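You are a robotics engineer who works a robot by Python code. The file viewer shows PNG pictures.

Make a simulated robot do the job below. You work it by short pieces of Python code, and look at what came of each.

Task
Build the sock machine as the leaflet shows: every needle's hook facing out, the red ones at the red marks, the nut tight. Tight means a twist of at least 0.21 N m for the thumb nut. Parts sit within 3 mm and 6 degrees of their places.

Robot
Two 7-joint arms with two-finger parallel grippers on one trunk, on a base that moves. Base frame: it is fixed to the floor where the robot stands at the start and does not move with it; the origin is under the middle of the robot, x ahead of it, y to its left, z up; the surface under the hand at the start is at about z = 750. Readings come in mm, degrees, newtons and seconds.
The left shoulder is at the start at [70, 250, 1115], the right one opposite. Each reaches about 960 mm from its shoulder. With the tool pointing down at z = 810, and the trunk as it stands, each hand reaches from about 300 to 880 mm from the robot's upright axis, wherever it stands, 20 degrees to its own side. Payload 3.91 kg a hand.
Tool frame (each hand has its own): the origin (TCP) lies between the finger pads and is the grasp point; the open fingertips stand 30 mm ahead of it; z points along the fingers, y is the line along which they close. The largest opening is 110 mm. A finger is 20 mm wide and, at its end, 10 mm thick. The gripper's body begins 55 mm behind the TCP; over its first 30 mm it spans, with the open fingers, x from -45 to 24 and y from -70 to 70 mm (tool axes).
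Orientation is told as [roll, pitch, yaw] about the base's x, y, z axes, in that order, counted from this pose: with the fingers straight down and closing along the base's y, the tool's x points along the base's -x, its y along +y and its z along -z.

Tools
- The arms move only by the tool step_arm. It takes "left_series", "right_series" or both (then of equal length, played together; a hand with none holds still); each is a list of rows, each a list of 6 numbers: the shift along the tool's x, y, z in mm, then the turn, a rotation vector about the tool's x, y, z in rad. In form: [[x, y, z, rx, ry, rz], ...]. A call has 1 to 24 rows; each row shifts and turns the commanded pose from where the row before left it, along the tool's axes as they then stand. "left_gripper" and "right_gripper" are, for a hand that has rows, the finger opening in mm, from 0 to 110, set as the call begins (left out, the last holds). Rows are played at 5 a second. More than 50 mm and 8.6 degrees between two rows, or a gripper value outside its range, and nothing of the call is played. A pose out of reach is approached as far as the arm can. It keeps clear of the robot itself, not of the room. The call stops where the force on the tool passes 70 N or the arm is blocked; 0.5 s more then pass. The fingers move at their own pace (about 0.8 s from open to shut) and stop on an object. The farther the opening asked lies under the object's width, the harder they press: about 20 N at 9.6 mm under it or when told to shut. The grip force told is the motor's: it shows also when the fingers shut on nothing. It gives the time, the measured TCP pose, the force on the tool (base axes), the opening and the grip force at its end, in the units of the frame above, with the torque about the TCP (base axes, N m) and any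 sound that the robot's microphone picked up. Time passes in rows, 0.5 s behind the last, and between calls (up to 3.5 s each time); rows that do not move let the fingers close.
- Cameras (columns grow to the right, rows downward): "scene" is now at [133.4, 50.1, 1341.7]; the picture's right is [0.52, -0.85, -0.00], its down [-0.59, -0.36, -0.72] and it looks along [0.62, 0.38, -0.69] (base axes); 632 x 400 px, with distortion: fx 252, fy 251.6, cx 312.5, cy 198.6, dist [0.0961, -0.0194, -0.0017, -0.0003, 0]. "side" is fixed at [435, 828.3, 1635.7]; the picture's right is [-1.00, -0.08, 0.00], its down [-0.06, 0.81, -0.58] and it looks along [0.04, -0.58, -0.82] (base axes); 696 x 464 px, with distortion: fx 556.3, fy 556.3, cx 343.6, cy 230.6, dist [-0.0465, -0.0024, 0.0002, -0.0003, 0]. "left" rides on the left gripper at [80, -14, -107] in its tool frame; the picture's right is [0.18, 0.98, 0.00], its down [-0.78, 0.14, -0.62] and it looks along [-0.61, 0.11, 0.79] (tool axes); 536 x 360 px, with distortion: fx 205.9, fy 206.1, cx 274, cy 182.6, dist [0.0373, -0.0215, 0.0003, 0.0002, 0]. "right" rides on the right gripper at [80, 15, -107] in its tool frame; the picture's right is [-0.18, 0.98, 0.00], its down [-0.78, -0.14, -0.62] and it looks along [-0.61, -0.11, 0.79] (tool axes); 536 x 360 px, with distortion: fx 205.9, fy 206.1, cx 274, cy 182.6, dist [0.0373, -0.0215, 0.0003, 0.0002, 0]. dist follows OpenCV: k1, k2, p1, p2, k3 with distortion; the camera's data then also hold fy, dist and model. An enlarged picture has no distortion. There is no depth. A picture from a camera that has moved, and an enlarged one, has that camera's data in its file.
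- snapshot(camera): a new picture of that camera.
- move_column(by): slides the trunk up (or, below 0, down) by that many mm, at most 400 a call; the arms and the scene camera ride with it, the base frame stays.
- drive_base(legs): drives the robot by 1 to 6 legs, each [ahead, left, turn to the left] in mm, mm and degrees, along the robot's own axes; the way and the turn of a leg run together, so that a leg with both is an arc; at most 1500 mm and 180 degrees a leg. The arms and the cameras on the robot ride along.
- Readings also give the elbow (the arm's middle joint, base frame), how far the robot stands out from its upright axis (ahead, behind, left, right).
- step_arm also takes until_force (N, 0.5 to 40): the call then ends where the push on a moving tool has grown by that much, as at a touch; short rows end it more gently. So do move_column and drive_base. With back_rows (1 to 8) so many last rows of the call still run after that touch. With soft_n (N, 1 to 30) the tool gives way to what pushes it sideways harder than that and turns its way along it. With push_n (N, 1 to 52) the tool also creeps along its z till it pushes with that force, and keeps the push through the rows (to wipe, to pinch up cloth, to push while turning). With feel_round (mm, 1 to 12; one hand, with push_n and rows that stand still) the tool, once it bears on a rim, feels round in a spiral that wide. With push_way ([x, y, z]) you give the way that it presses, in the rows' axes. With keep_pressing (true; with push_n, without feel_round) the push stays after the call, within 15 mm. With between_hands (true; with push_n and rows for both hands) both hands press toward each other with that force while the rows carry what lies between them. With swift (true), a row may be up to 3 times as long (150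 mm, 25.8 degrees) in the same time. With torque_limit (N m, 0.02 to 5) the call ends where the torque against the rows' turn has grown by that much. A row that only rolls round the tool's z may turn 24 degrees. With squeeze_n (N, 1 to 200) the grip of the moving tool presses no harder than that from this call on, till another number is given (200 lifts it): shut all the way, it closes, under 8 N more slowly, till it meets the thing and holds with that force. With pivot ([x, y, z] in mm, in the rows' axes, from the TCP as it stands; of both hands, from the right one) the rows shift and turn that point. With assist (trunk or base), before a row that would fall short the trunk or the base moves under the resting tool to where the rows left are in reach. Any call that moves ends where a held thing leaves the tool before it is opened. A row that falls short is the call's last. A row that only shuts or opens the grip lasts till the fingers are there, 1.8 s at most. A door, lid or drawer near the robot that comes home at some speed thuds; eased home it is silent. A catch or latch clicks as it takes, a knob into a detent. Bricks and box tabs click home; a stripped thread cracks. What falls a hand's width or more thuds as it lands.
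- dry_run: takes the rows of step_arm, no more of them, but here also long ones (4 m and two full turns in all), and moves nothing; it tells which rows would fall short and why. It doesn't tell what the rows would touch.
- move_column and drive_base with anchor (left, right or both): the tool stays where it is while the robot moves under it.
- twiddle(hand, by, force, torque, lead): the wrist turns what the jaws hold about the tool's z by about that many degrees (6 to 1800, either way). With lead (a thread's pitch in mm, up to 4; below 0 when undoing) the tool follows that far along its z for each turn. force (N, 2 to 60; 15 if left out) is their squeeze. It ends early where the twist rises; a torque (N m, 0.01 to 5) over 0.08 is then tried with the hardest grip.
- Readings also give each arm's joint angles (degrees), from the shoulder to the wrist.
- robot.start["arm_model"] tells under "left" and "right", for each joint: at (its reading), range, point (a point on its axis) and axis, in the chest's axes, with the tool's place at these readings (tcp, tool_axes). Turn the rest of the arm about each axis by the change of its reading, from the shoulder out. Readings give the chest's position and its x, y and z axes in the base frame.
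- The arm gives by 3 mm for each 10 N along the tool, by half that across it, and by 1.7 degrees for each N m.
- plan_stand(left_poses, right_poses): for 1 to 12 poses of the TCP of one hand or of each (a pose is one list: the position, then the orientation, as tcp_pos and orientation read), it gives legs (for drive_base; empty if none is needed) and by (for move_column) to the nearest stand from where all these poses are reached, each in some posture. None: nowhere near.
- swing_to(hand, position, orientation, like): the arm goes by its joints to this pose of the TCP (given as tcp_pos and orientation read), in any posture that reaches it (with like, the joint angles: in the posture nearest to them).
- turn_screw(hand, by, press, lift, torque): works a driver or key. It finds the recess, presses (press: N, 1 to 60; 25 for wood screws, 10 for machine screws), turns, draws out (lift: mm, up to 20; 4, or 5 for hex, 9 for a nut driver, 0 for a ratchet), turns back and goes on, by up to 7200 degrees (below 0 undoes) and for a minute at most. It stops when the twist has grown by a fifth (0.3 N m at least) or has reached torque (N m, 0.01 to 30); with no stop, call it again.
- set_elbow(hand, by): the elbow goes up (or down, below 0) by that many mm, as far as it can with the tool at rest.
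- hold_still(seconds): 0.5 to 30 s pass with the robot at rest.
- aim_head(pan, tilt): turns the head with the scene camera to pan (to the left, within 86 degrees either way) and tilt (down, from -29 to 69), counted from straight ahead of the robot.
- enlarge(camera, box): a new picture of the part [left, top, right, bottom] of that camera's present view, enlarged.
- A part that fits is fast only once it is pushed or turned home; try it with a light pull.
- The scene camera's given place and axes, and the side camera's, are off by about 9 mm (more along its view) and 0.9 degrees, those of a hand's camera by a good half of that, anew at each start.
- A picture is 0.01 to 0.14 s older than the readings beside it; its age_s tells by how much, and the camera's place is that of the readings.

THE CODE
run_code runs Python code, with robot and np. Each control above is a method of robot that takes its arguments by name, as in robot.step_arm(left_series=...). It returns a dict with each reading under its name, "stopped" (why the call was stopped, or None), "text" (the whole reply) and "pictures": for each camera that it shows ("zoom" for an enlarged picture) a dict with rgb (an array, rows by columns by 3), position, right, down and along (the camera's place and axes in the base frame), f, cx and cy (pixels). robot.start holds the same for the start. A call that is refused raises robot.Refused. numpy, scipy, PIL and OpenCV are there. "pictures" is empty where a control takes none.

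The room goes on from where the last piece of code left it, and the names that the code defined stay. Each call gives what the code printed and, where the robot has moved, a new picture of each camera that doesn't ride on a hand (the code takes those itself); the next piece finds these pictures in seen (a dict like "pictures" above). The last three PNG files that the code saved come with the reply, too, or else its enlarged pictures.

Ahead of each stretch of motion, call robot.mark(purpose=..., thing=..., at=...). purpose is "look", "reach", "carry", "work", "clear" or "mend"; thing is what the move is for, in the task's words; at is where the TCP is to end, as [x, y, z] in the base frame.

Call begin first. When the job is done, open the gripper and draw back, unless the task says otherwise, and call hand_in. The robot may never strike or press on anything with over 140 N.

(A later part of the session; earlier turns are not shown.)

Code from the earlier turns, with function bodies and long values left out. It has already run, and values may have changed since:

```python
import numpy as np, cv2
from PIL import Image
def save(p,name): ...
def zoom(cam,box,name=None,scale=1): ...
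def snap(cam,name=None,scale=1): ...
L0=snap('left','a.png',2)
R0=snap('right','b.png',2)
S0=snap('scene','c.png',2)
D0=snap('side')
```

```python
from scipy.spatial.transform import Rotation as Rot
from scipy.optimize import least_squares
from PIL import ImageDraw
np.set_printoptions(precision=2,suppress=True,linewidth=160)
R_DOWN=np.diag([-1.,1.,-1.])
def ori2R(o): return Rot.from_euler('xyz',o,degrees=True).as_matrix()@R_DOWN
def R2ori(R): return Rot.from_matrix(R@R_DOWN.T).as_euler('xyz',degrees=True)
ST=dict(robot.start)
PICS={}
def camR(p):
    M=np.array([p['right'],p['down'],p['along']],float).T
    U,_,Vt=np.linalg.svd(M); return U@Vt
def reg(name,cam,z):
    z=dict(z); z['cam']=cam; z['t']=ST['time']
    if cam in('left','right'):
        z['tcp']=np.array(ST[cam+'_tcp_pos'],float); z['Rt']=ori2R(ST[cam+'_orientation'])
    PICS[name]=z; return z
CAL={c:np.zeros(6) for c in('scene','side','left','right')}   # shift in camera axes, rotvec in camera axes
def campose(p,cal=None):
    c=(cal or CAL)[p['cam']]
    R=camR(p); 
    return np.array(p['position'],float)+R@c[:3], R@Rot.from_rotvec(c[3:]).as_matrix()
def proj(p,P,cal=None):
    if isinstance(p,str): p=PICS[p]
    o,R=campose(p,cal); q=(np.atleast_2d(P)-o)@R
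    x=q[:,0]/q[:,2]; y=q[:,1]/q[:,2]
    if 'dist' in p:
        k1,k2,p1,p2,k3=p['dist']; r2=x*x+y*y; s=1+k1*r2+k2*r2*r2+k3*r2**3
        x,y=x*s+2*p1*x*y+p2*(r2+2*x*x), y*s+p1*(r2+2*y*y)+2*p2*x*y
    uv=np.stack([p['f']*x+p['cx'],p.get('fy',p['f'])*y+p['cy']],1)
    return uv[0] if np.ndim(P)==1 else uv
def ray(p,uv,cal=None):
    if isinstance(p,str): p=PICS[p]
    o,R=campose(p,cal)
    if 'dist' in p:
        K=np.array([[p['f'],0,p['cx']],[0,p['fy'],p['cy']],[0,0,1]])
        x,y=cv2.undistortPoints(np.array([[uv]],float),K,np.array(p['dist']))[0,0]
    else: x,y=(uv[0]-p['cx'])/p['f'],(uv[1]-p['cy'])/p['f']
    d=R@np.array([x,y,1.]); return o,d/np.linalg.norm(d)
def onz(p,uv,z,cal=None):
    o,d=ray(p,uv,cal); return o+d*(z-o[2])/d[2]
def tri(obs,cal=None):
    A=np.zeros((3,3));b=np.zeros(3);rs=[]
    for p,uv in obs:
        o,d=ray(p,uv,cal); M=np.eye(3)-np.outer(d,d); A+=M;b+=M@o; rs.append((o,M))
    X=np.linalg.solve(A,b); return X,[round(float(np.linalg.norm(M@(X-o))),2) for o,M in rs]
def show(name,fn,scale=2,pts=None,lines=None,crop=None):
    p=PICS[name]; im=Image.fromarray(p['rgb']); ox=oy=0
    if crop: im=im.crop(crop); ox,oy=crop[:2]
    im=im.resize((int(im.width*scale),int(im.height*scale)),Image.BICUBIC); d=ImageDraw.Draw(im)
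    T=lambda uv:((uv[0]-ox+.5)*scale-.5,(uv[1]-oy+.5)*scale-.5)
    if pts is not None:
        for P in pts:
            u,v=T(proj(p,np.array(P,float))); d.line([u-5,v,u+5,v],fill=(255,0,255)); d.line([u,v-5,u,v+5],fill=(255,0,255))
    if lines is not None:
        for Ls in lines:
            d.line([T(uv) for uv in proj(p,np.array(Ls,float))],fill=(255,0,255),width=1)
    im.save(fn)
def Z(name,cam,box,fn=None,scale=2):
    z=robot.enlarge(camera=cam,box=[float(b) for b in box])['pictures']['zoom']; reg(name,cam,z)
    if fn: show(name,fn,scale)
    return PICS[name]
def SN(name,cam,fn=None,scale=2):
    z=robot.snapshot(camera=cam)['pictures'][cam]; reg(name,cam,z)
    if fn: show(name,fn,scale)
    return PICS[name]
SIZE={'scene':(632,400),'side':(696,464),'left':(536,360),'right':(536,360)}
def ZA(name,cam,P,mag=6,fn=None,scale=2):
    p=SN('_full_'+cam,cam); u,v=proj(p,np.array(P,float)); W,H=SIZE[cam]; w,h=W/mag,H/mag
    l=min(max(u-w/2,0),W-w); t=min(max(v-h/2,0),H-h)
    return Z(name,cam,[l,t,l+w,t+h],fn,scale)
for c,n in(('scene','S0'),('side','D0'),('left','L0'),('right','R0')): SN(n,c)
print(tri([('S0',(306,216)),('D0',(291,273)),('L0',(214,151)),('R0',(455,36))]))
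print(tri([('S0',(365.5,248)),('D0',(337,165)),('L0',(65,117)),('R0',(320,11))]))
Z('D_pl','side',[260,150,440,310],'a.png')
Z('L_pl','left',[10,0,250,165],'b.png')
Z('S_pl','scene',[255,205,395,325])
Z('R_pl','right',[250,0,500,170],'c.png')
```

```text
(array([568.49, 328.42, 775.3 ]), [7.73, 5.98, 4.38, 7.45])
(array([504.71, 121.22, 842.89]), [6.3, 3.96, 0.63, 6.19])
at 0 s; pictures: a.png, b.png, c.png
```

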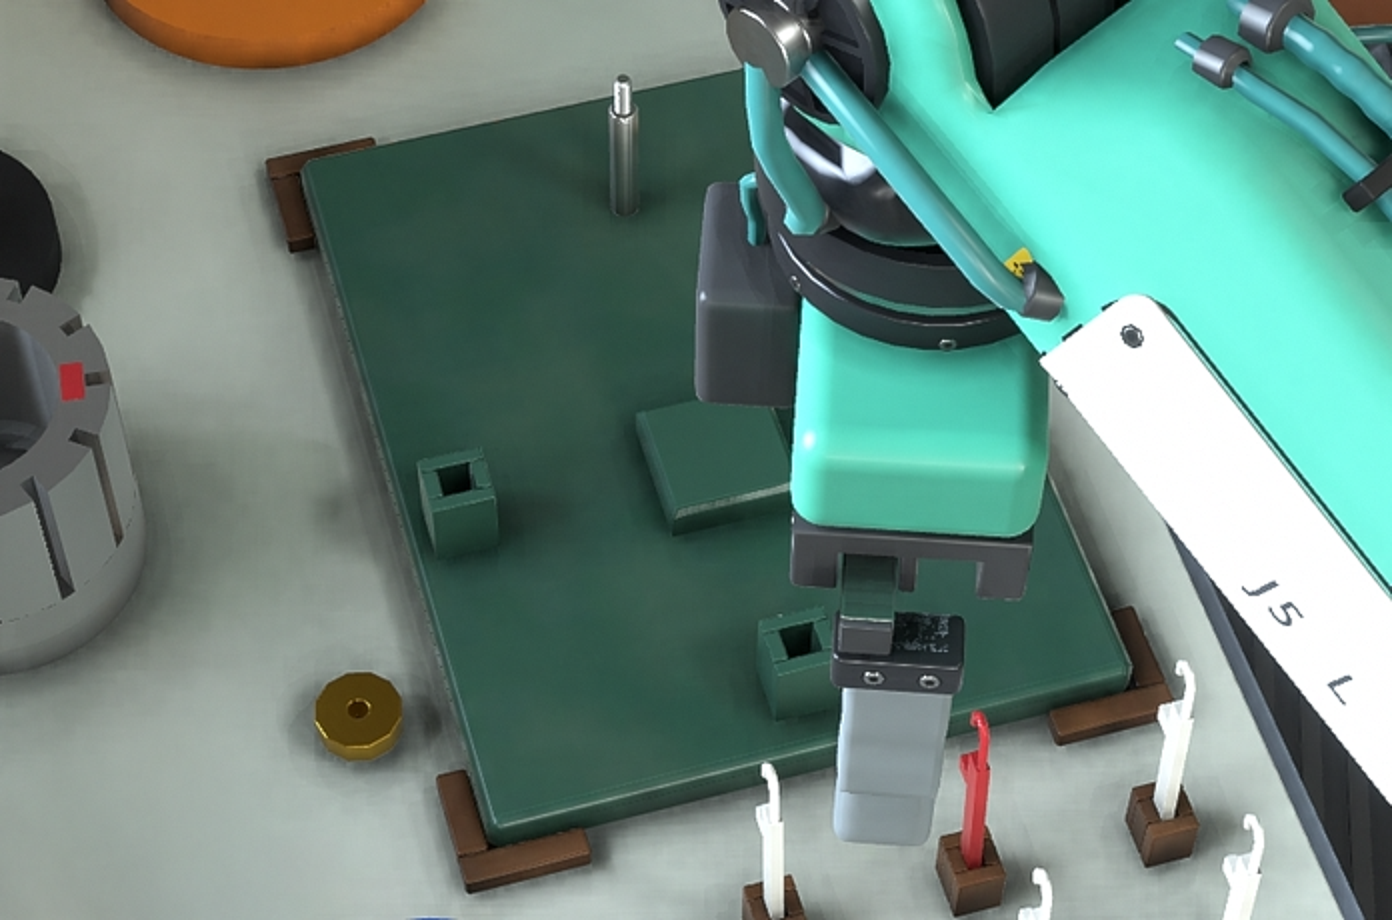

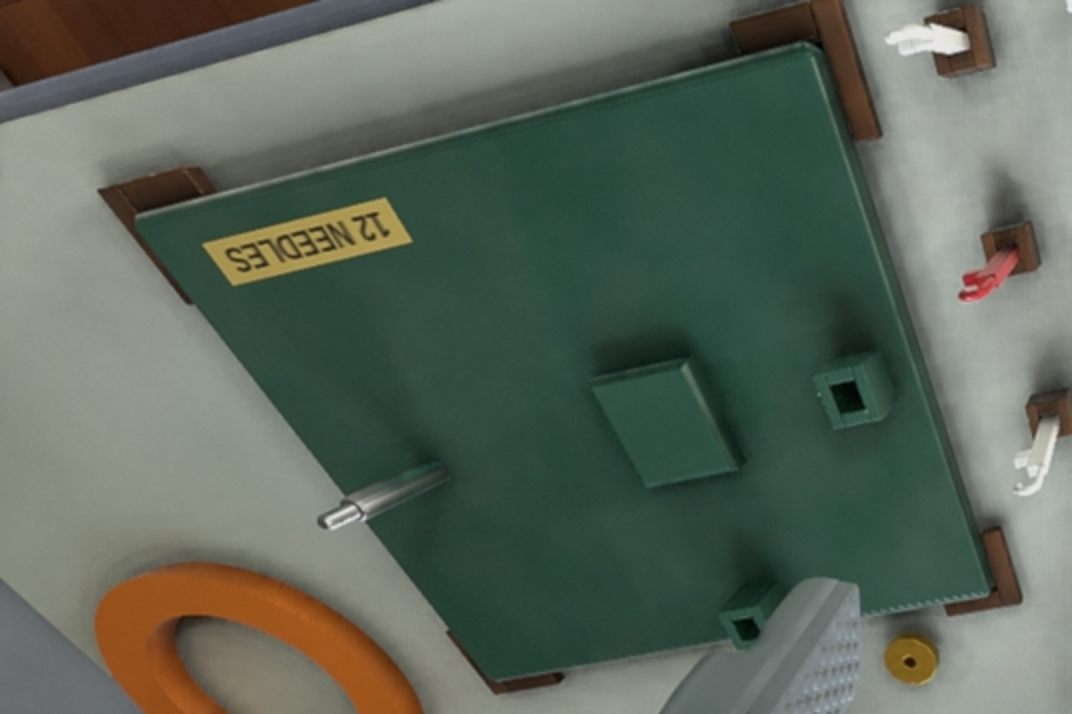

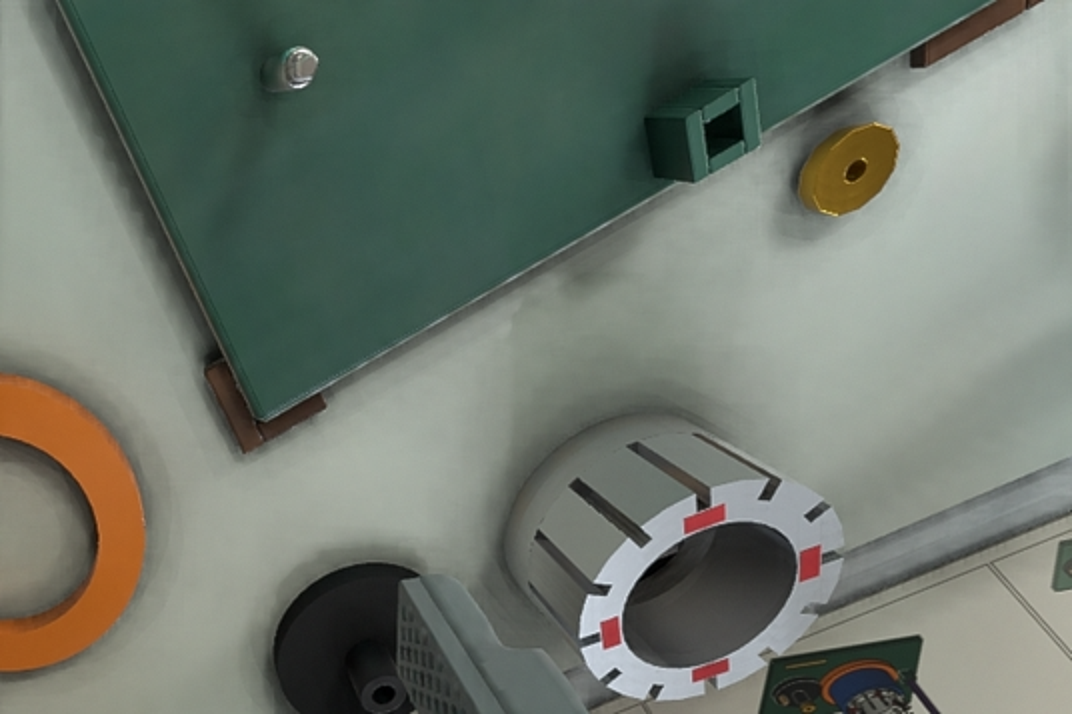

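```python
OBS=[]  # (point, pic, uv, sigma px)
def ob(pic,d,scale=2,sig=1.0):
    for k,uv in d.items():
        for i,o in enumerate(list(OBS)):
            if o[0]==k and o[1]==pic: OBS.remove(o)
        OBS.append((k,pic,((uv[0]+.5)/scale-.5,(uv[1]+.5)/scale-.5),sig))
ob('S_pl',dict(nut=(509,73),sA=(616.5,123.5),sB=(353,260),ptip=(907,291),lTL=(722,561),lTR=(955,604),lBR=(953,643),lBL=(717,600),bFL=(358,92),bFR=(1043,197),bNR=(1054,745),bNL=(182,577)))
ob('D_pl',dict(nut=(357,708),sA=(455,477),sB=(797,637),ptip=(623,79),bFR=(265,159),bFL=(466,880),bNL=(1173,697)))
ob('L_pl',dict(nut=(909,662),sA=(746,628),sB=(846,397),ptip=(323,522),lTL=(412,241),lBL=(386,197),lTR=(233,286),lBR=(202,243),bNR=(98,190),bFL=(1022,601),bFR=(495,694)))
ob('R_pl',dict(nut=(856,170),sA=(724,131),ptip=(305,65),bFR=(243,452)))
PT={}
PRI={'scene':(5.5,.55),'side':(5.5,.55),'left':(3,.3),'right':(3,.3)}
EXTRA=[]
def bundle(verbose=True):
    names=sorted({o[0] for o in OBS}); names=[n for n in names if sum(o[0]==n for o in OBS)>=2]
    obs=[o for o in OBS if o[0] in names]
    cams=list(CAL); nc=6*len(cams)
    x0=np.concatenate([CAL[c] for c in cams]+[tri([(o[1],o[2]) for o in obs if o[0]==n])[0] for n in names])
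    idx={n:i for i,n in enumerate(names)}
    bypic={}
    for o in obs: bypic.setdefault(o[1],[]).append(o)
    def res(x):
        cal={c:x[6*i:6*i+6] for i,c in enumerate(cams)}; P=x[nc:].reshape(-1,3); r=[]
        for pic,os_ in bypic.items():
            uv=proj(pic,P[[idx[o[0]] for o in os_]],cal)
            r.append(((uv-np.array([o[2] for o in os_]))/np.array([o[3] for o in os_])[:,None]).ravel())
        for c in cams: r+= [cal[c][:3]/PRI[c][0],np.degrees(cal[c][3:])/PRI[c][1]]
        D={n:P[idx[n]] for n in names}
        for f in EXTRA: r.append(np.atleast_1d(f(D,cal)))
        return np.concatenate(r)
    s=least_squares(res,x0,x_scale='jac',loss='soft_l1',f_scale=2.)
    cov=np.linalg.inv(s.jac.T@s.jac); sd=np.sqrt(np.diag(cov))
    for i,c in enumerate(cams):
        CAL[c]=s.x[6*i:6*i+6]
        if verbose: print(c,CAL[c][:3],np.degrees(CAL[c][3:]),'sd',sd[6*i:6*i+3],np.degrees(sd[6*i+3:6*i+6]))
    for n in names:
        PT[n]=s.x[nc+3*idx[n]:nc+3*idx[n]+3]
        if verbose: print(n,PT[n],'sd',sd[nc+3*idx[n]:nc+3*idx[n]+3],' '.join('%s:%.1f'%(o[1],np.linalg.norm(proj(o[1],PT[n])-o[2])) for o in obs if o[0]==n))
bundle()
Z('S_cy','scene',[315,160,420,226],'a.png')
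Z('D_cy','side',[160,165,290,275],'b.png')
Z('D_bl','side',[190,290,400,464],'c.png')
```

```text
scene [6.37 0.3  7.93] [-0.29  0.03 -0.41] sd [3.77 3.9  3.47] [0.32 0.3  0.29]
side [-0.53  2.66 -5.73] [-0.27 -0.08 -0.28] sd [4.43 4.63 5.35] [0.28 0.26 0.27]
left [-1.21  0.55  1.3 ] [-0.11 -0.08  0.24] sd [2.42 2.39 2.45] [0.26 0.24 0.24]
right [-0.47 -2.02 -3.6 ] [ 0.06  0.04 -0.1 ] sd [2.51 2.58 2.78] [0.27 0.26 0.24]
bFL [529.99 383.47 764.41] sd [2.89 2.67 4.56] S_pl:0.4 D_pl:0.4 L_pl:1.2
bFR [635.67 100.9  763.63] sd [3.39 2.91 4.96] S_pl:0.4 D_pl:0.3 L_pl:0.1 R_pl:0.7
bNL [313.27 300.67 765.65] sd [2.67 2.67 4.5 ] S_pl:0.3 D_pl:0.3
bNR [419.32  19.86 763.81] sd [2.79 3.19 4.78] S_pl:0.1 L_pl:0.1
lBL [400.61 135.51 773.66] sd [2.62 2.74 4.42] S_pl:0.0 L_pl:0.0
lBR [428.48  60.71 774.81] sd [2.73 2.99 4.59] S_pl:0.1 L_pl:0.1
lTL [413.84 140.44 774.19] sd [2.63 2.72 4.43] S_pl:0.0 L_pl:0.0
lTR [442.1   65.19 774.37] sd [2.75 2.97 4.6 ] S_pl:0.4 L_pl:0.4
nut [570.94 328.79 770.59] sd [2.98 2.58 4.47] S_pl:0.2 D_pl:0.3 L_pl:0.3 R_pl:0.0
ptip [505.   120.09 839.82] sd [2.65 2.6  4.03] S_pl:0.2 D_pl:0.7 L_pl:0.1 R_pl:0.4
sA [546.25 260.25 802.86] sd [2.81 2.48 4.18] S_pl:0.2 D_pl:0.2 L_pl:0.3 R_pl:0.3
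sB [433.93 311.6  803.11] sd [2.55 2.49 4.17] S_pl:0.2 D_pl:0.2 L_pl:0.1
at 0 s; pictures: a.png, b.png, c.png
```

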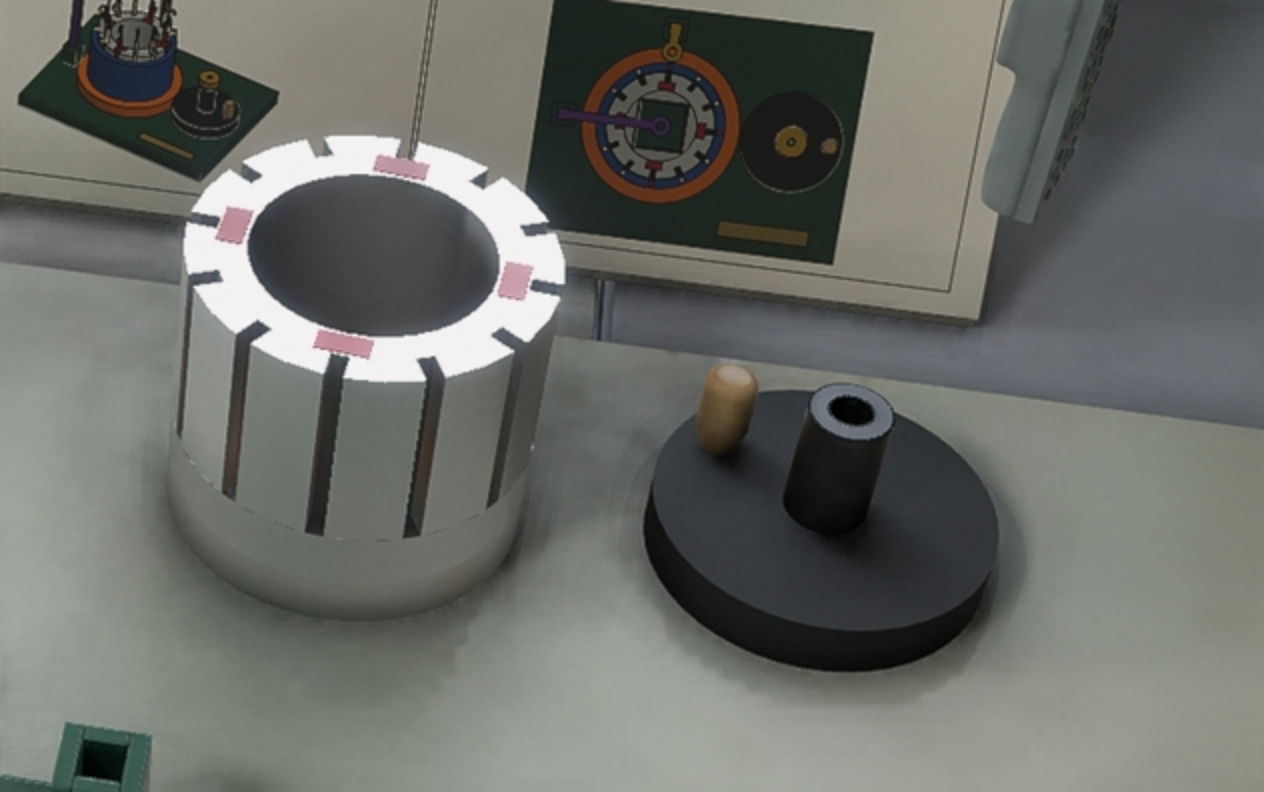

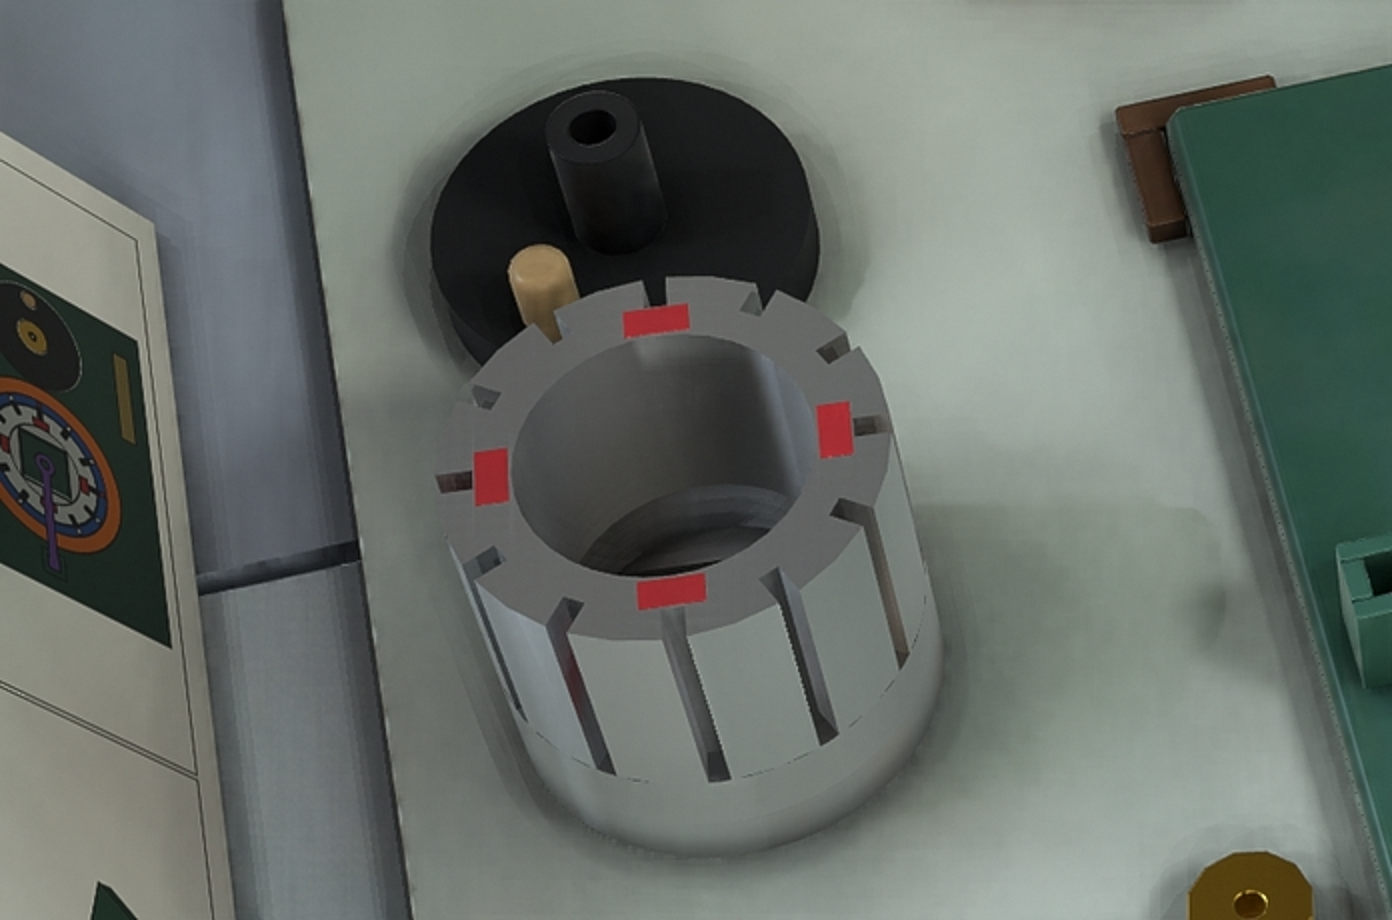

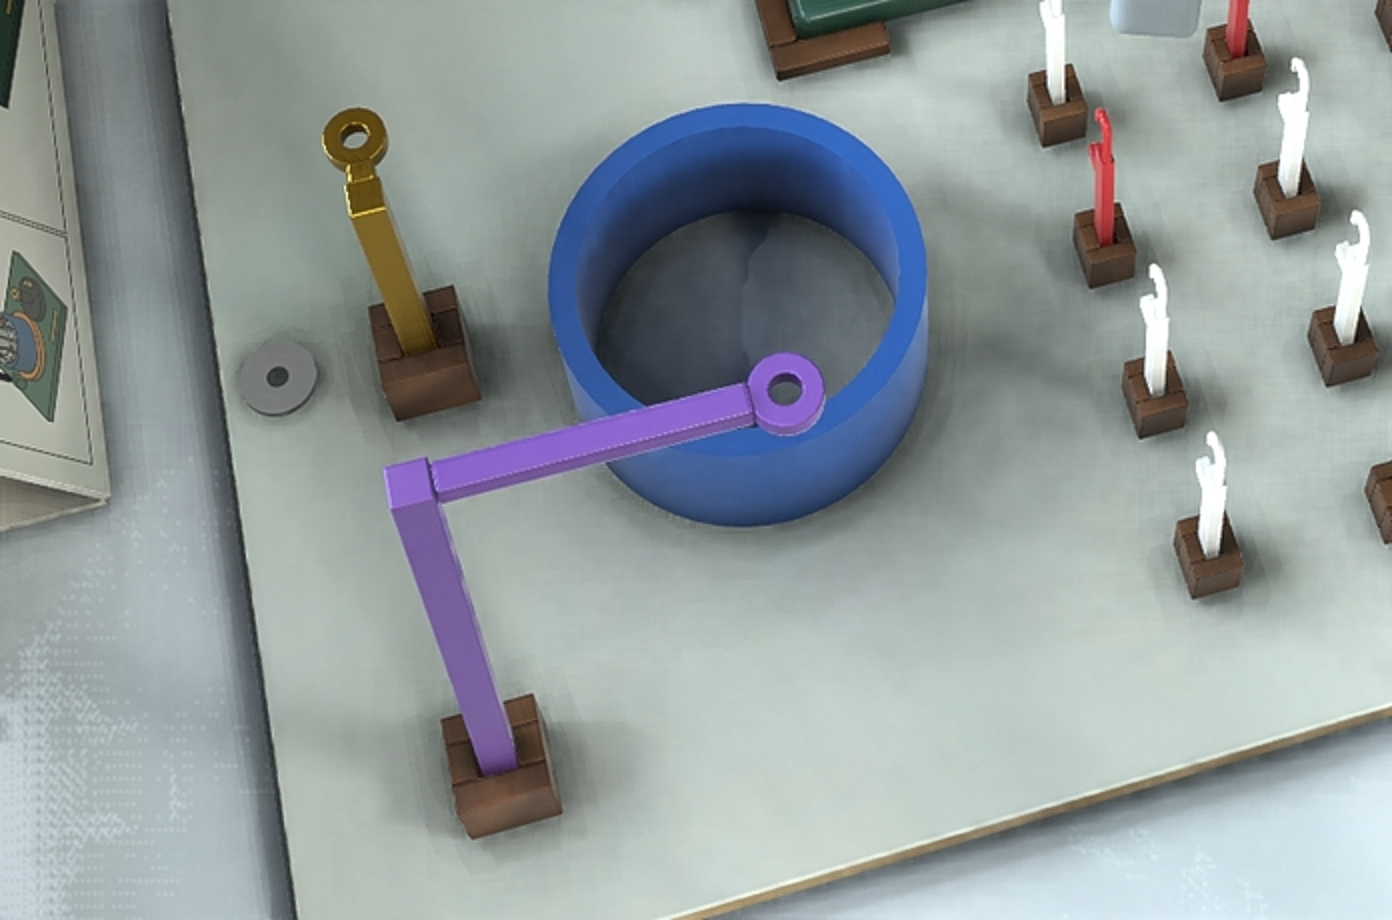

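```python
ob('S_cy',dict(mN=(344,344),mL=(234,225),mF=(401,167),mR=(515.5,281),hub=(851,410),sA=(102,760)))
ob('D_cy',dict(mR=(656.5,320),mN=(835,430),mL=(671.5,592),mF=(491,477),hub=(592,127),bFR=(1116,108),nut=(1250,903)))
ob('R_pl',dict(mN=(704.5,518),mL=(810,563),mF=(710,670),mR=(610.5,633),hub=(383,694)))
ob('D_bl',dict(wash=(276.5,376),feye=(355,135),meye=(785,387),bFL=(777,67)))
Z('S_bl','scene',[215,130,345,230])
ob('S_bl',dict(wash=(637,393),feye=(603,227),meye=(44,60),nut=(837,679),sA=(964,739),mN=(1125,464),mL=(1052,384),mF=(1163,345),mR=(1238,421)))
def T2B(h,p): return np.array(ST[h+'_tcp_pos'])+ori2R(ST[h+'_orientation'])@np.array(p,float)
def fingerlines(h,w=None):
    w=w or ST[h+'_gripper_width']; out=[]
    for s in(-1,1):
        y=s*w/2; y2=y+s*10
        out.append([T2B(h,p) for p in[(10,y,-20),(10,y,30),(-10,y,30),(-10,y,-20)]])
        out.append([T2B(h,p) for p in[(10,y2,-20),(10,y2,30),(10,y,30)]])
    return out
Z('L_f','left',[80,110,460,300]); show('L_f','a.png',2.5,lines=fingerlines('left'))
Z('R_f','right',[100,110,460,300]); show('R_f','b.png',2.5,lines=fingerlines('right'))
Z('S_lf','scene',[160,95,265,185]); show('S_lf','c.png',2,lines=fingerlines('left'))
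```

```text
at 0 s; pictures: a.png, b.png, c.png
```

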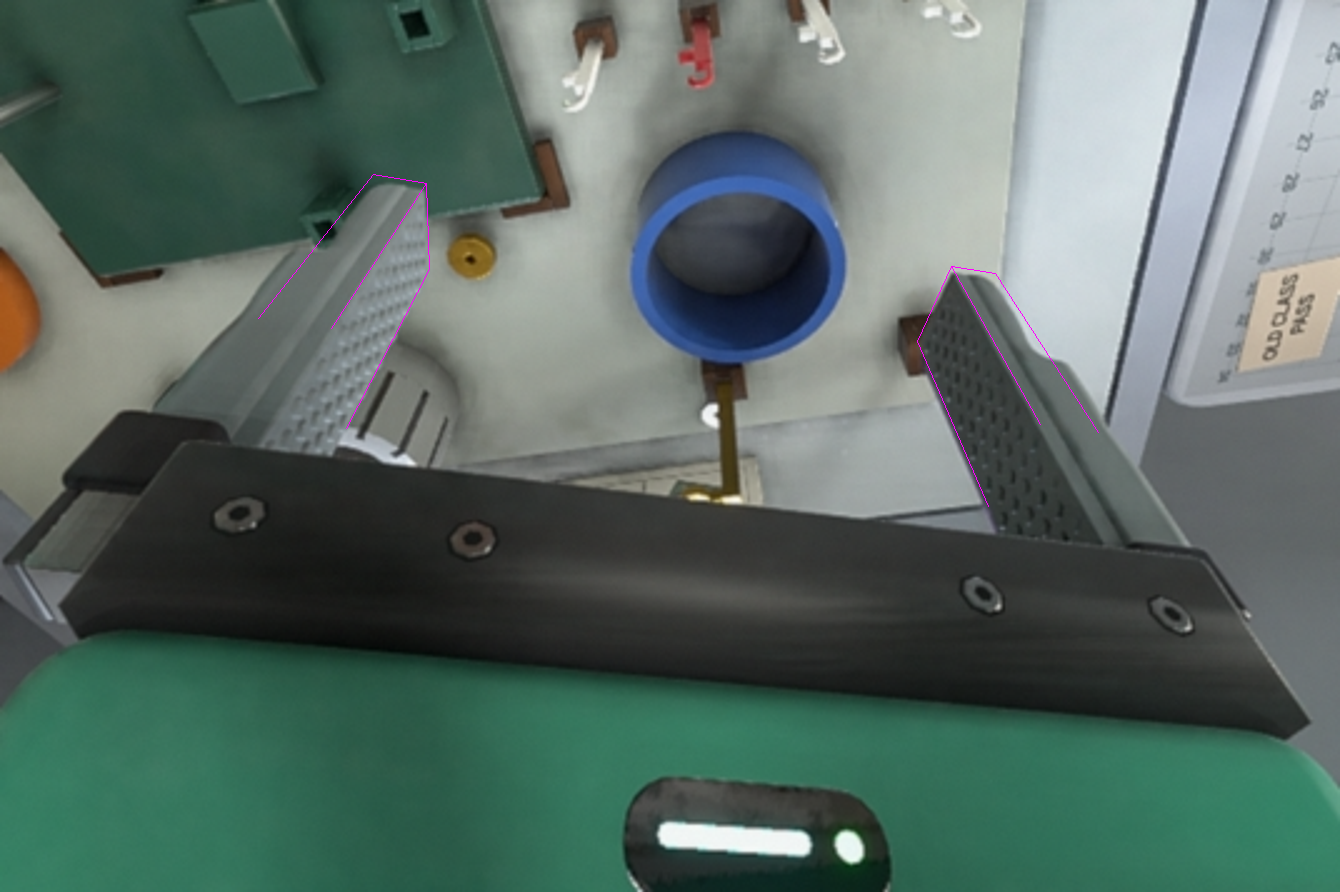

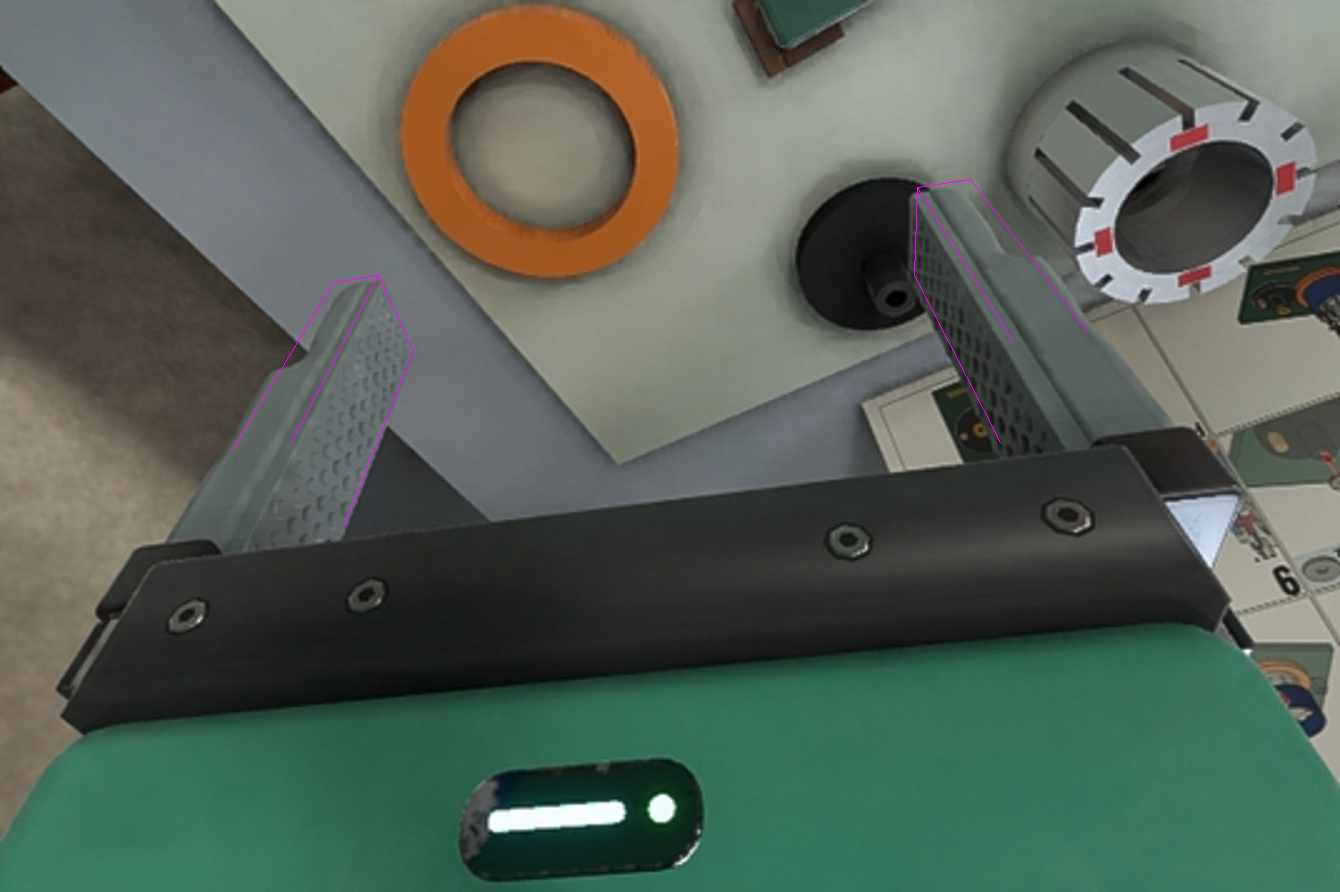

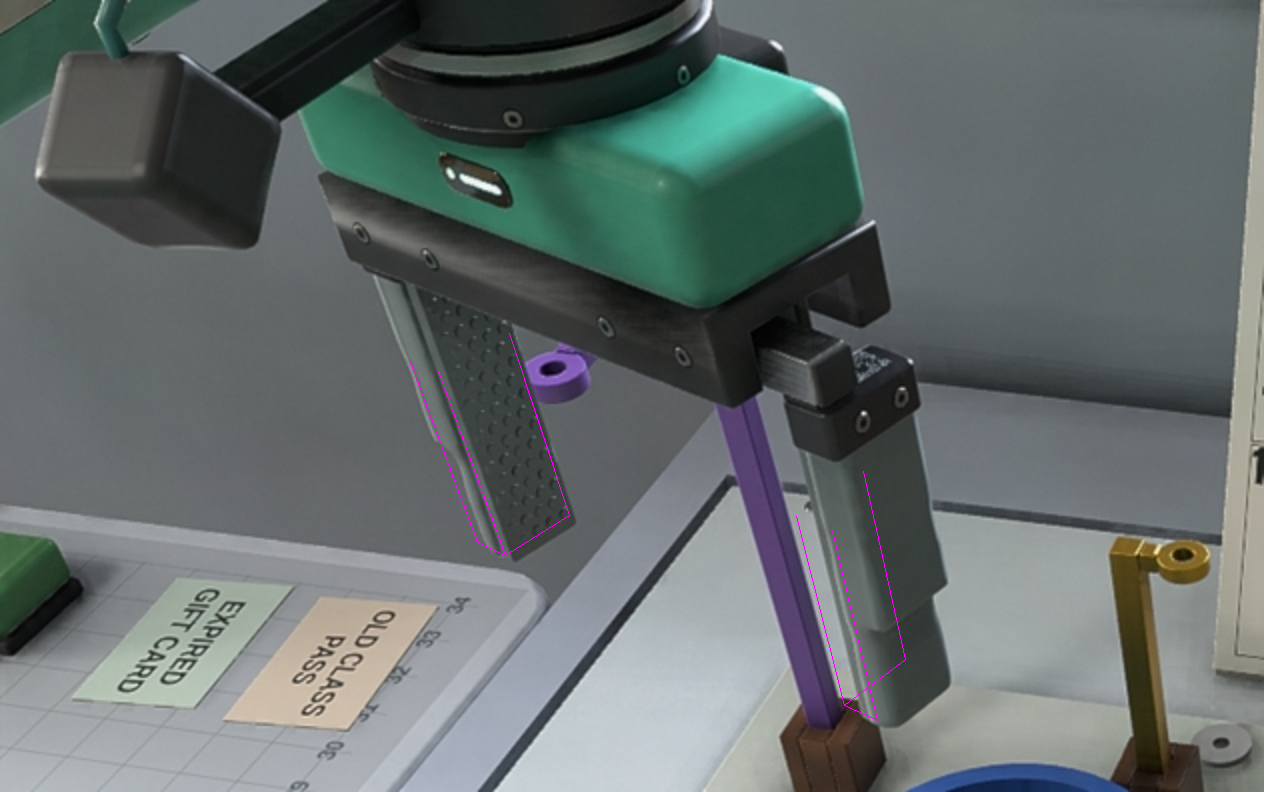

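```python
def montage(items,fn,cols=3,half=40,sc=5,marks=True):
    # items: (picname, centre uv). ticks each 10 px of the picture
    n=len(items); rows=(n+cols-1)//cols; S=2*half*sc
    M=Image.new('RGB',(cols*S,rows*S))
    for i,(pn,c) in enumerate(items):
        l,t=int(round(c[0]))-half,int(round(c[1]))-half
        im=Image.fromarray(PICS[pn]['rgb']).crop((l,t,l+2*half,t+2*half)).resize((S,S),Image.BICUBIC); d=ImageDraw.Draw(im)
        if marks:
            u,v=(c[0]-l+.5)*sc-.5,(c[1]-t+.5)*sc-.5
            d.ellipse([u-2,v-2,u+2,v+2],outline=(255,0,255))
        d.text((3,3),'%d %s'%(i,pn),fill=(255,255,0)); d.rectangle([0,0,S-1,S-1],outline=(0,0,0))
        M.paste(im,((i%cols)*S,(i//cols)*S))
    M.save(fn)
    global MONT; MONT=dict(items=[(pn,(int(round(c[0]))-half,int(round(c[1]))-half)) for pn,c in items],cols=cols,S=S,sc=sc)
def mpick(x,y):
    i=int(y//MONT['S'])*MONT['cols']+int(x//MONT['S']); pn,(l,t)=MONT['items'][i]
    return pn,(l+(x%MONT['S']+.5)/MONT['sc']-.5,t+(y%MONT['S']+.5)/MONT['sc']-.5)
it=[]
for h in('left','right'):
    for s in(-1,1):
        P=T2B(h,(0,s*55,25)); n='%s_tip%d'%(h,s); ZA(n,h,P); it.append((n,proj(n,P)))
montage(it,'a.png',cols=2,half=130,sc=2,marks=False)
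Z('S_rf','scene',[400,105,510,205]); show('S_rf','b.png',2,lines=fingerlines('right'))
Z('D_rf','side',[230,0,346,100]); show('D_rf','c.png',2,lines=fingerlines('right'))
```

```text
at 0 s; pictures: a.png, b.png, c.png
```

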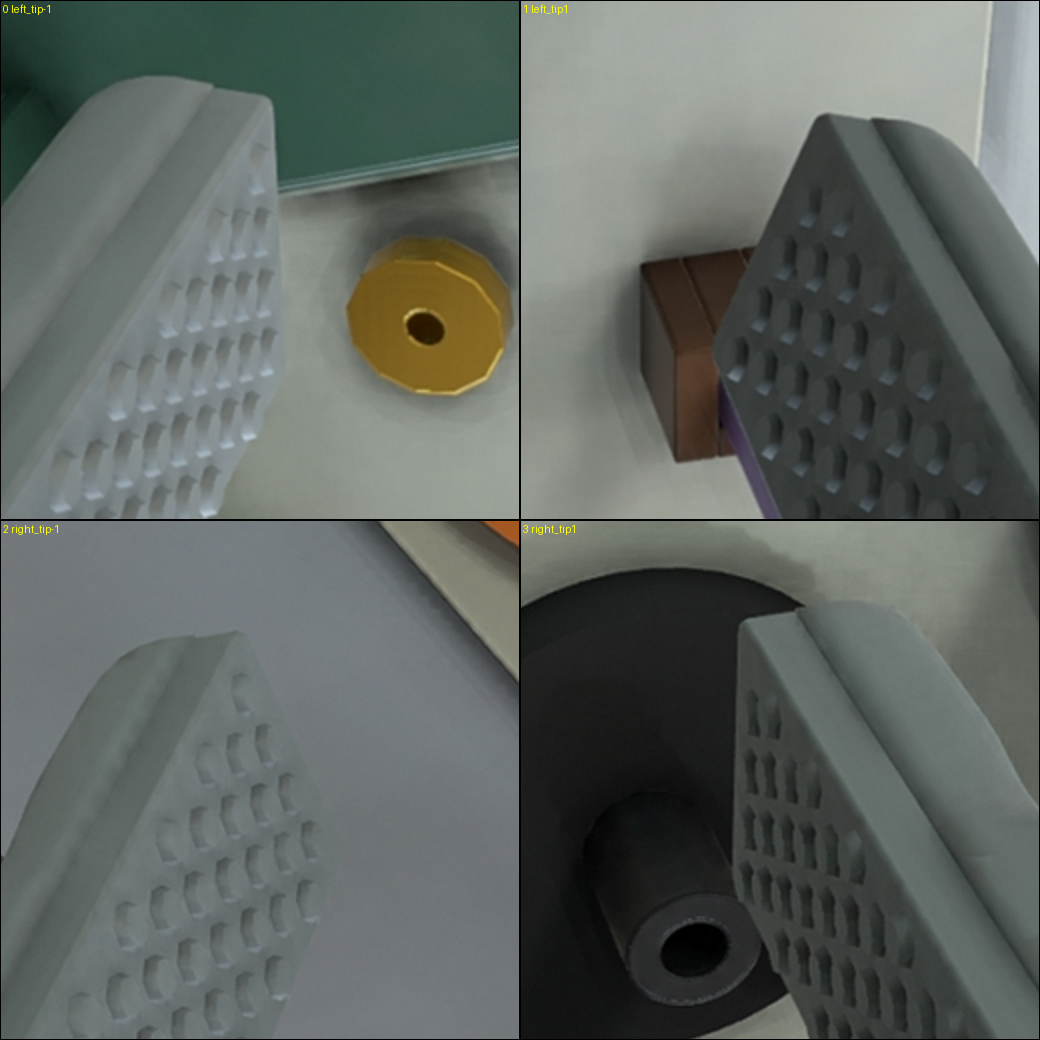

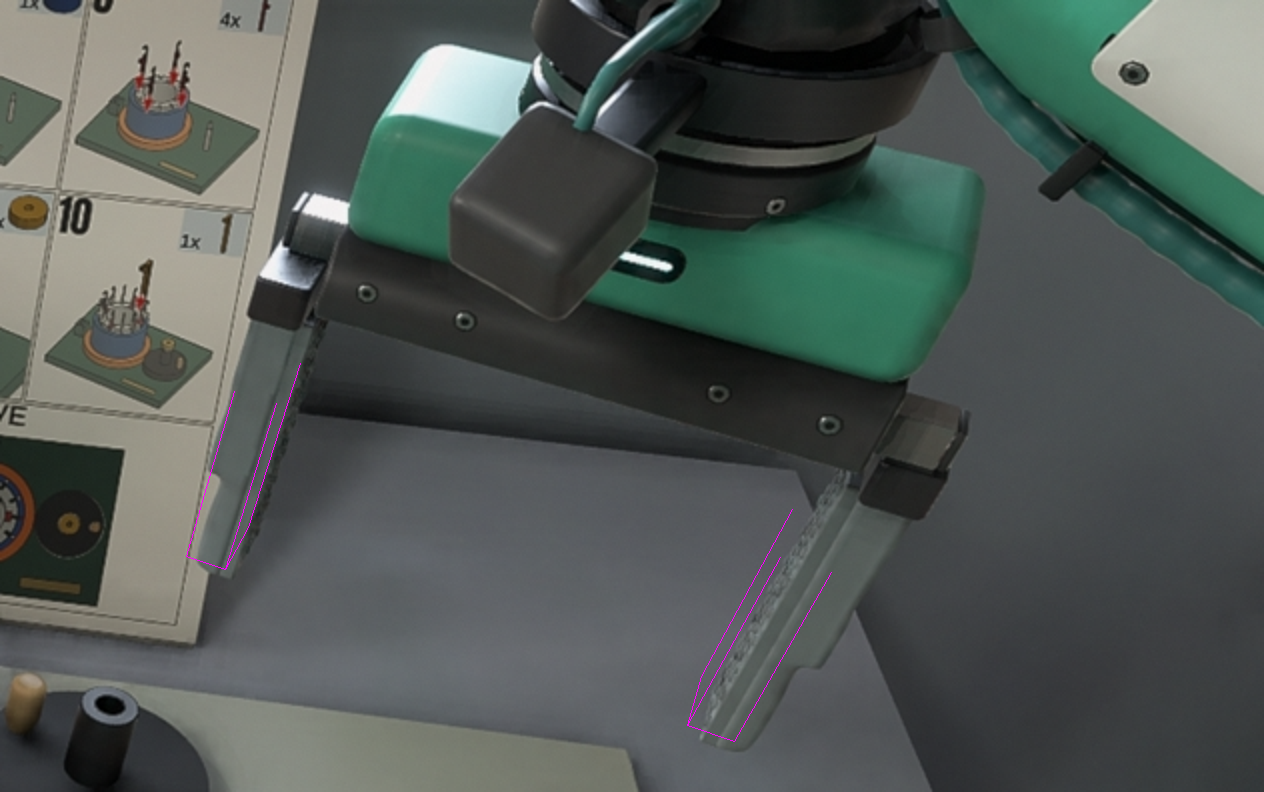

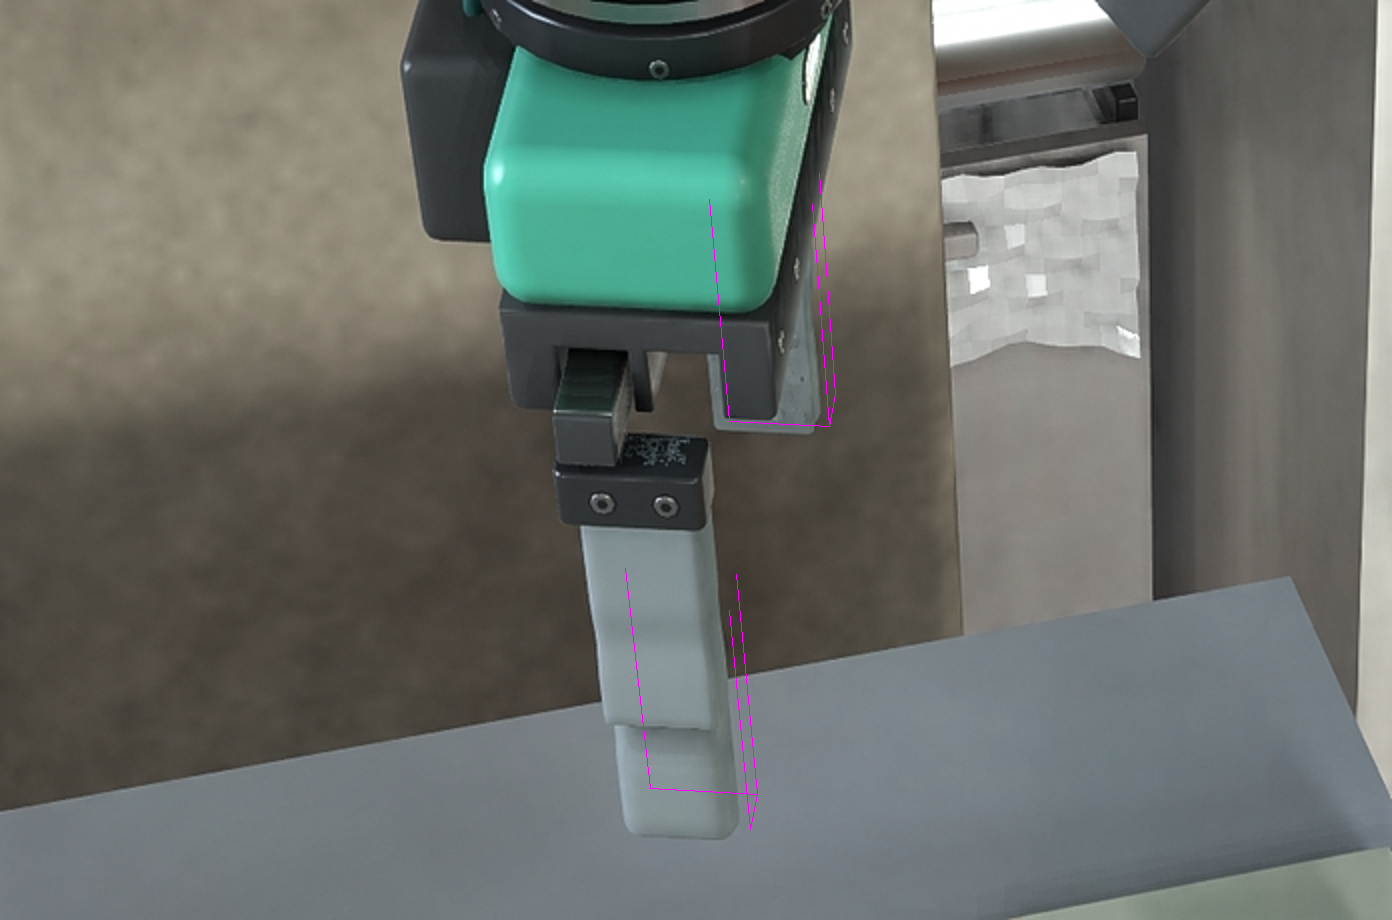

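```python
TOBS=[]  # (feature, tcp, Rt, width, pic, uv, sig)
def tob(pic,h,d,scale=2,sig=1.0,raw=False):
    for k,uv in d.items():
        if not raw: uv=((uv[0]+.5)/scale-.5,(uv[1]+.5)/scale-.5)
        TOBS.append((k,np.array(ST[h+'_tcp_pos'],float),ori2R(ST[h+'_orientation']),ST[h+'_gripper_width'],pic,uv,sig))
TP=np.array([24,30,52,-60, 6,15,-45, 10,30.])
TP0=TP.copy(); TPS=np.array([10,20,20,20,10,10,20,.3,.3])
def tfeat(k,w,tp):
    t,a,b=k
    if t=='scr': return np.array([tp[0],a*(tp[1] if b==1 else tp[2]),tp[3]])
    if t=='fm': return np.array([b*tp[4],a*(w/2+tp[5]),tp[6]])
    if t=='tip': return np.array([b*tp[7],a*w/2,tp[8]])
tob('L_f','left',{('scr',-1,2):(239,514),('scr',-1,1):(473,540),('scr',1,1):(982,594),('scr',1,2):(1171,614)},2.5)
tob('R_f','right',{('scr',-1,2):(187,615),('scr',-1,1):(367,595),('scr',1,1):(849,541),('scr',1,2):(1068,516)},2.5)
tob('S_lf','left',{('scr',1,2):(361,233),('scr',1,1):(430,258),('scr',-1,1):(605,326),('scr',-1,2):(683,356),('fm',-1,1):(863,421),('fm',-1,-1):(901,397)})
tob('S_rf','right',{('scr',1,2):(367,292),('scr',1,1):(465,321),('scr',-1,1):(718,393),('scr',-1,2):(829,424)})
tob('D_rf','right',{('fm',1,1):(666,506),('fm',1,-1):(602,503),('scr',1,2):(782,342),('scr',1,1):(797,268),('scr',-1,1):(832,100),('scr',-1,2):(845,35)})
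tob('D_pl','left',{('fm',1,1):(929,681),('fm',1,-1):(873,678)})
for h,k,xy in[('left',('tip',-1,1),(273,95)),('left',('tip',-1,-1),(286,368)),('left',('tip',1,1),(823,111)),('left',('tip',1,-1),(712,354)),('right',('tip',-1,1),(242,629)),('right',('tip',-1,-1),(340,862)),('right',('tip',1,1),(739,620)),('right',('tip',1,-1),(733,893))]:
    pn,uv=mpick(*xy); tob(pn,h,{k:uv},raw=True,sig=2.5)
def bundle(verbose=True,only=None):
    global TP
    names=sorted({o[0] for o in OBS}); names=[n for n in names if sum(o[0]==n for o in OBS)>=2]
    obs=[o for o in OBS if o[0] in names]
    cams=list(CAL); nc0=6*len(cams); nc=nc0+len(TP)
    x0=np.concatenate([CAL[c] for c in cams]+[TP]+[tri([(o[1],o[2]) for o in obs if o[0]==n])[0] for n in names])
    idx={n:i for i,n in enumerate(names)}
    bypic={}
    for o in obs: bypic.setdefault(o[1],[]).append(o)
    def res(x):
        cal={c:x[6*i:6*i+6] for i,c in enumerate(cams)}; P=x[nc:].reshape(-1,3); tp=x[nc0:nc]; r=[]
        for pic,os_ in bypic.items():
            uv=proj(pic,P[[idx[o[0]] for o in os_]],cal)
            r.append(((uv-np.array([o[2] for o in os_]))/np.array([o[3] for o in os_])[:,None]).ravel())
        for k,t,Rt,w,pic,uv,sg in TOBS: r.append((proj(pic,t+Rt@tfeat(k,w,tp),cal)-uv)/sg)
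        for c in cams: r+= [cal[c][:3]/PRI[c][0],np.degrees(cal[c][3:])/PRI[c][1]]
        r.append((tp-TP0)/TPS)
        D={n:P[idx[n]] for n in names}
        for f in EXTRA: r.append(np.atleast_1d(f(D,cal)))
        return np.concatenate(r)
    s=least_squares(res,x0,x_scale='jac',loss='soft_l1',f_scale=2.)
    cov=np.linalg.inv(s.jac.T@s.jac); sd=np.sqrt(np.diag(cov)); TP=s.x[nc0:nc]
    for i,c in enumerate(cams):
        CAL[c]=s.x[6*i:6*i+6]
        if verbose: print(c,CAL[c][:3],np.degrees(CAL[c][3:]),'sd',sd[6*i:6*i+3],np.degrees(sd[6*i+3:6*i+6]))
    for n in names:
        PT[n]=s.x[nc+3*idx[n]:nc+3*idx[n]+3]
        if verbose and (only is None or n in only): print(n,PT[n],'sd',sd[nc+3*idx[n]:nc+3*idx[n]+3],' '.join('%s:%.1f'%(o[1],np.linalg.norm(proj(o[1],PT[n])-o[2])) for o in obs if o[0]==n))
    if verbose:
        print('TP',TP); print(' '.join('%s:%.1f'%(pic,np.linalg.norm(proj(pic,t+Rt@tfeat(k,w,TP))-uv)) for k,t,Rt,w,pic,uv,sg in TOBS))
bundle()
```

```text
scene [ 0.76 -4.24  8.58] [-0.65  0.34 -0.53] sd [1.19 1.2  0.51] [0.13 0.11 0.04]
side [ 1.65  6.46 -2.35] [-0.02 -0.1  -0.08] sd [1.33 1.65 1.42] [0.11 0.11 0.09]
left [-0.45 -1.23  1.9 ] [-0.27 -0.34  0.26] sd [0.21 0.43 0.42] [0.14 0.08 0.08]
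right [ 0.22 -2.52 -7.29] [ 0.07 -0.09 -0.12] sd [0.27 0.45 0.44] [0.14 0.11 0.09]
bFL [528.19 382.77 766.58] sd [0.85 0.65 1.37] S_pl:0.4 D_pl:0.4 L_pl:0.9 D_bl:0.7
bFR [632.68 101.48 766.56] sd [0.87 0.69 1.34] S_pl:0.6 D_pl:0.4 L_pl:0.2 R_pl:0.7 D_cy:0.4
bNL [312.32 301.52 767.75] sd [0.84 0.74 1.36] S_pl:0.8 D_pl:0.8
bNR [417.85  21.34 766.04] sd [0.83 0.75 1.39] S_pl:0.3 L_pl:0.3
feye [632.93 475.5  885.58] sd [0.86 0.67 1.23] D_bl:0.0 S_bl:0.0
hub [743.61 153.47 809.66] sd [0.95 0.61 1.2 ] S_cy:0.2 D_cy:0.0 R_pl:0.4
lBL [399.24 136.93 775.94] sd [0.78 0.67 1.35] S_pl:0.2 L_pl:0.2
lBR [426.94  62.24 777.17] sd [0.82 0.72 1.35] S_pl:0.0 L_pl:0.1
lTL [412.38 141.81 776.53] sd [0.8  0.67 1.37] S_pl:0.2 L_pl:0.2
lTR [440.48  66.67 776.8 ] sd [0.85 0.73 1.37] S_pl:0.3 L_pl:0.3
mF [731.01 279.3  844.32] sd [0.85 0.51 1.07] S_cy:0.1 D_cy:0.1 R_pl:0.1 S_bl:0.3
mL [686.95 305.37 844.15] sd [0.79 0.49 1.01] S_cy:0.3 D_cy:0.2 R_pl:0.2 S_bl:0.1
mN [660.87 261.11 844.1 ] sd [0.75 0.46 0.97] S_cy:0.5 D_cy:0.2 R_pl:0.3 S_bl:0.3
mR [704.84 235.08 844.43] sd [0.81 0.49 1.02] S_cy:0.3 D_cy:0.2 R_pl:0.2 S_bl:0.3
meye [492.16 583.38 994.39] sd [0.57 0.62 0.94] D_bl:0.5 S_bl:0.7
nut [568.4  328.67 773.07] sd [0.79 0.51 1.09] S_pl:0.2 D_pl:0.5 L_pl:0.9 R_pl:0.2 D_cy:0.4 S_bl:0.2
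ptip [502.65 121.24 842.16] sd [0.58 0.5  1.01] S_pl:1.2 D_pl:0.8 L_pl:0.4 R_pl:1.1
sA [543.83 260.63 805.24] sd [0.71 0.43 0.98] S_pl:0.0 D_pl:0.2 L_pl:0.4 R_pl:0.2 S_cy:0.2 S_bl:0.3
sB [432.41 312.1  805.37] sd [0.72 0.59 1.23] S_pl:0.7 D_pl:0.2 L_pl:0.4
wash [674.07 501.16 761.76] sd [1.18 0.81 1.69] D_bl:0.1 S_bl:0.2
TP [ 23.    25.07  45.75 -62.1    5.5   17.39 -47.25   9.86  29.99]
L_f:0.4 L_f:0.6 L_f:0.2 L_f:0.4 R_f:0.6 R_f:0.4 R_f:0.1 R_f:0.5 S_lf:0.8 S_lf:0.4 S_lf:0.2 S_lf:1.1 S_lf:0.1 S_lf:0.5 S_rf:0.4 S_rf:0.2 S_rf:0.2 S_rf:0.2 D_rf:0.6 D_rf:0.9 D_rf:0.4 D_rf:0.5 D_rf:0.7 D_rf:0.4 D_pl:0.4 D_pl:0.1 left_tip-1:0.6 left_tip-1:5.3 left_tip1:0.3 left_tip1:1.4 right_tip-1:1.0 right_tip-1:3.1 right_tip1:1.7 right_tip1:3.1
at 0 s; pictures: none, as the robot has not moved
```

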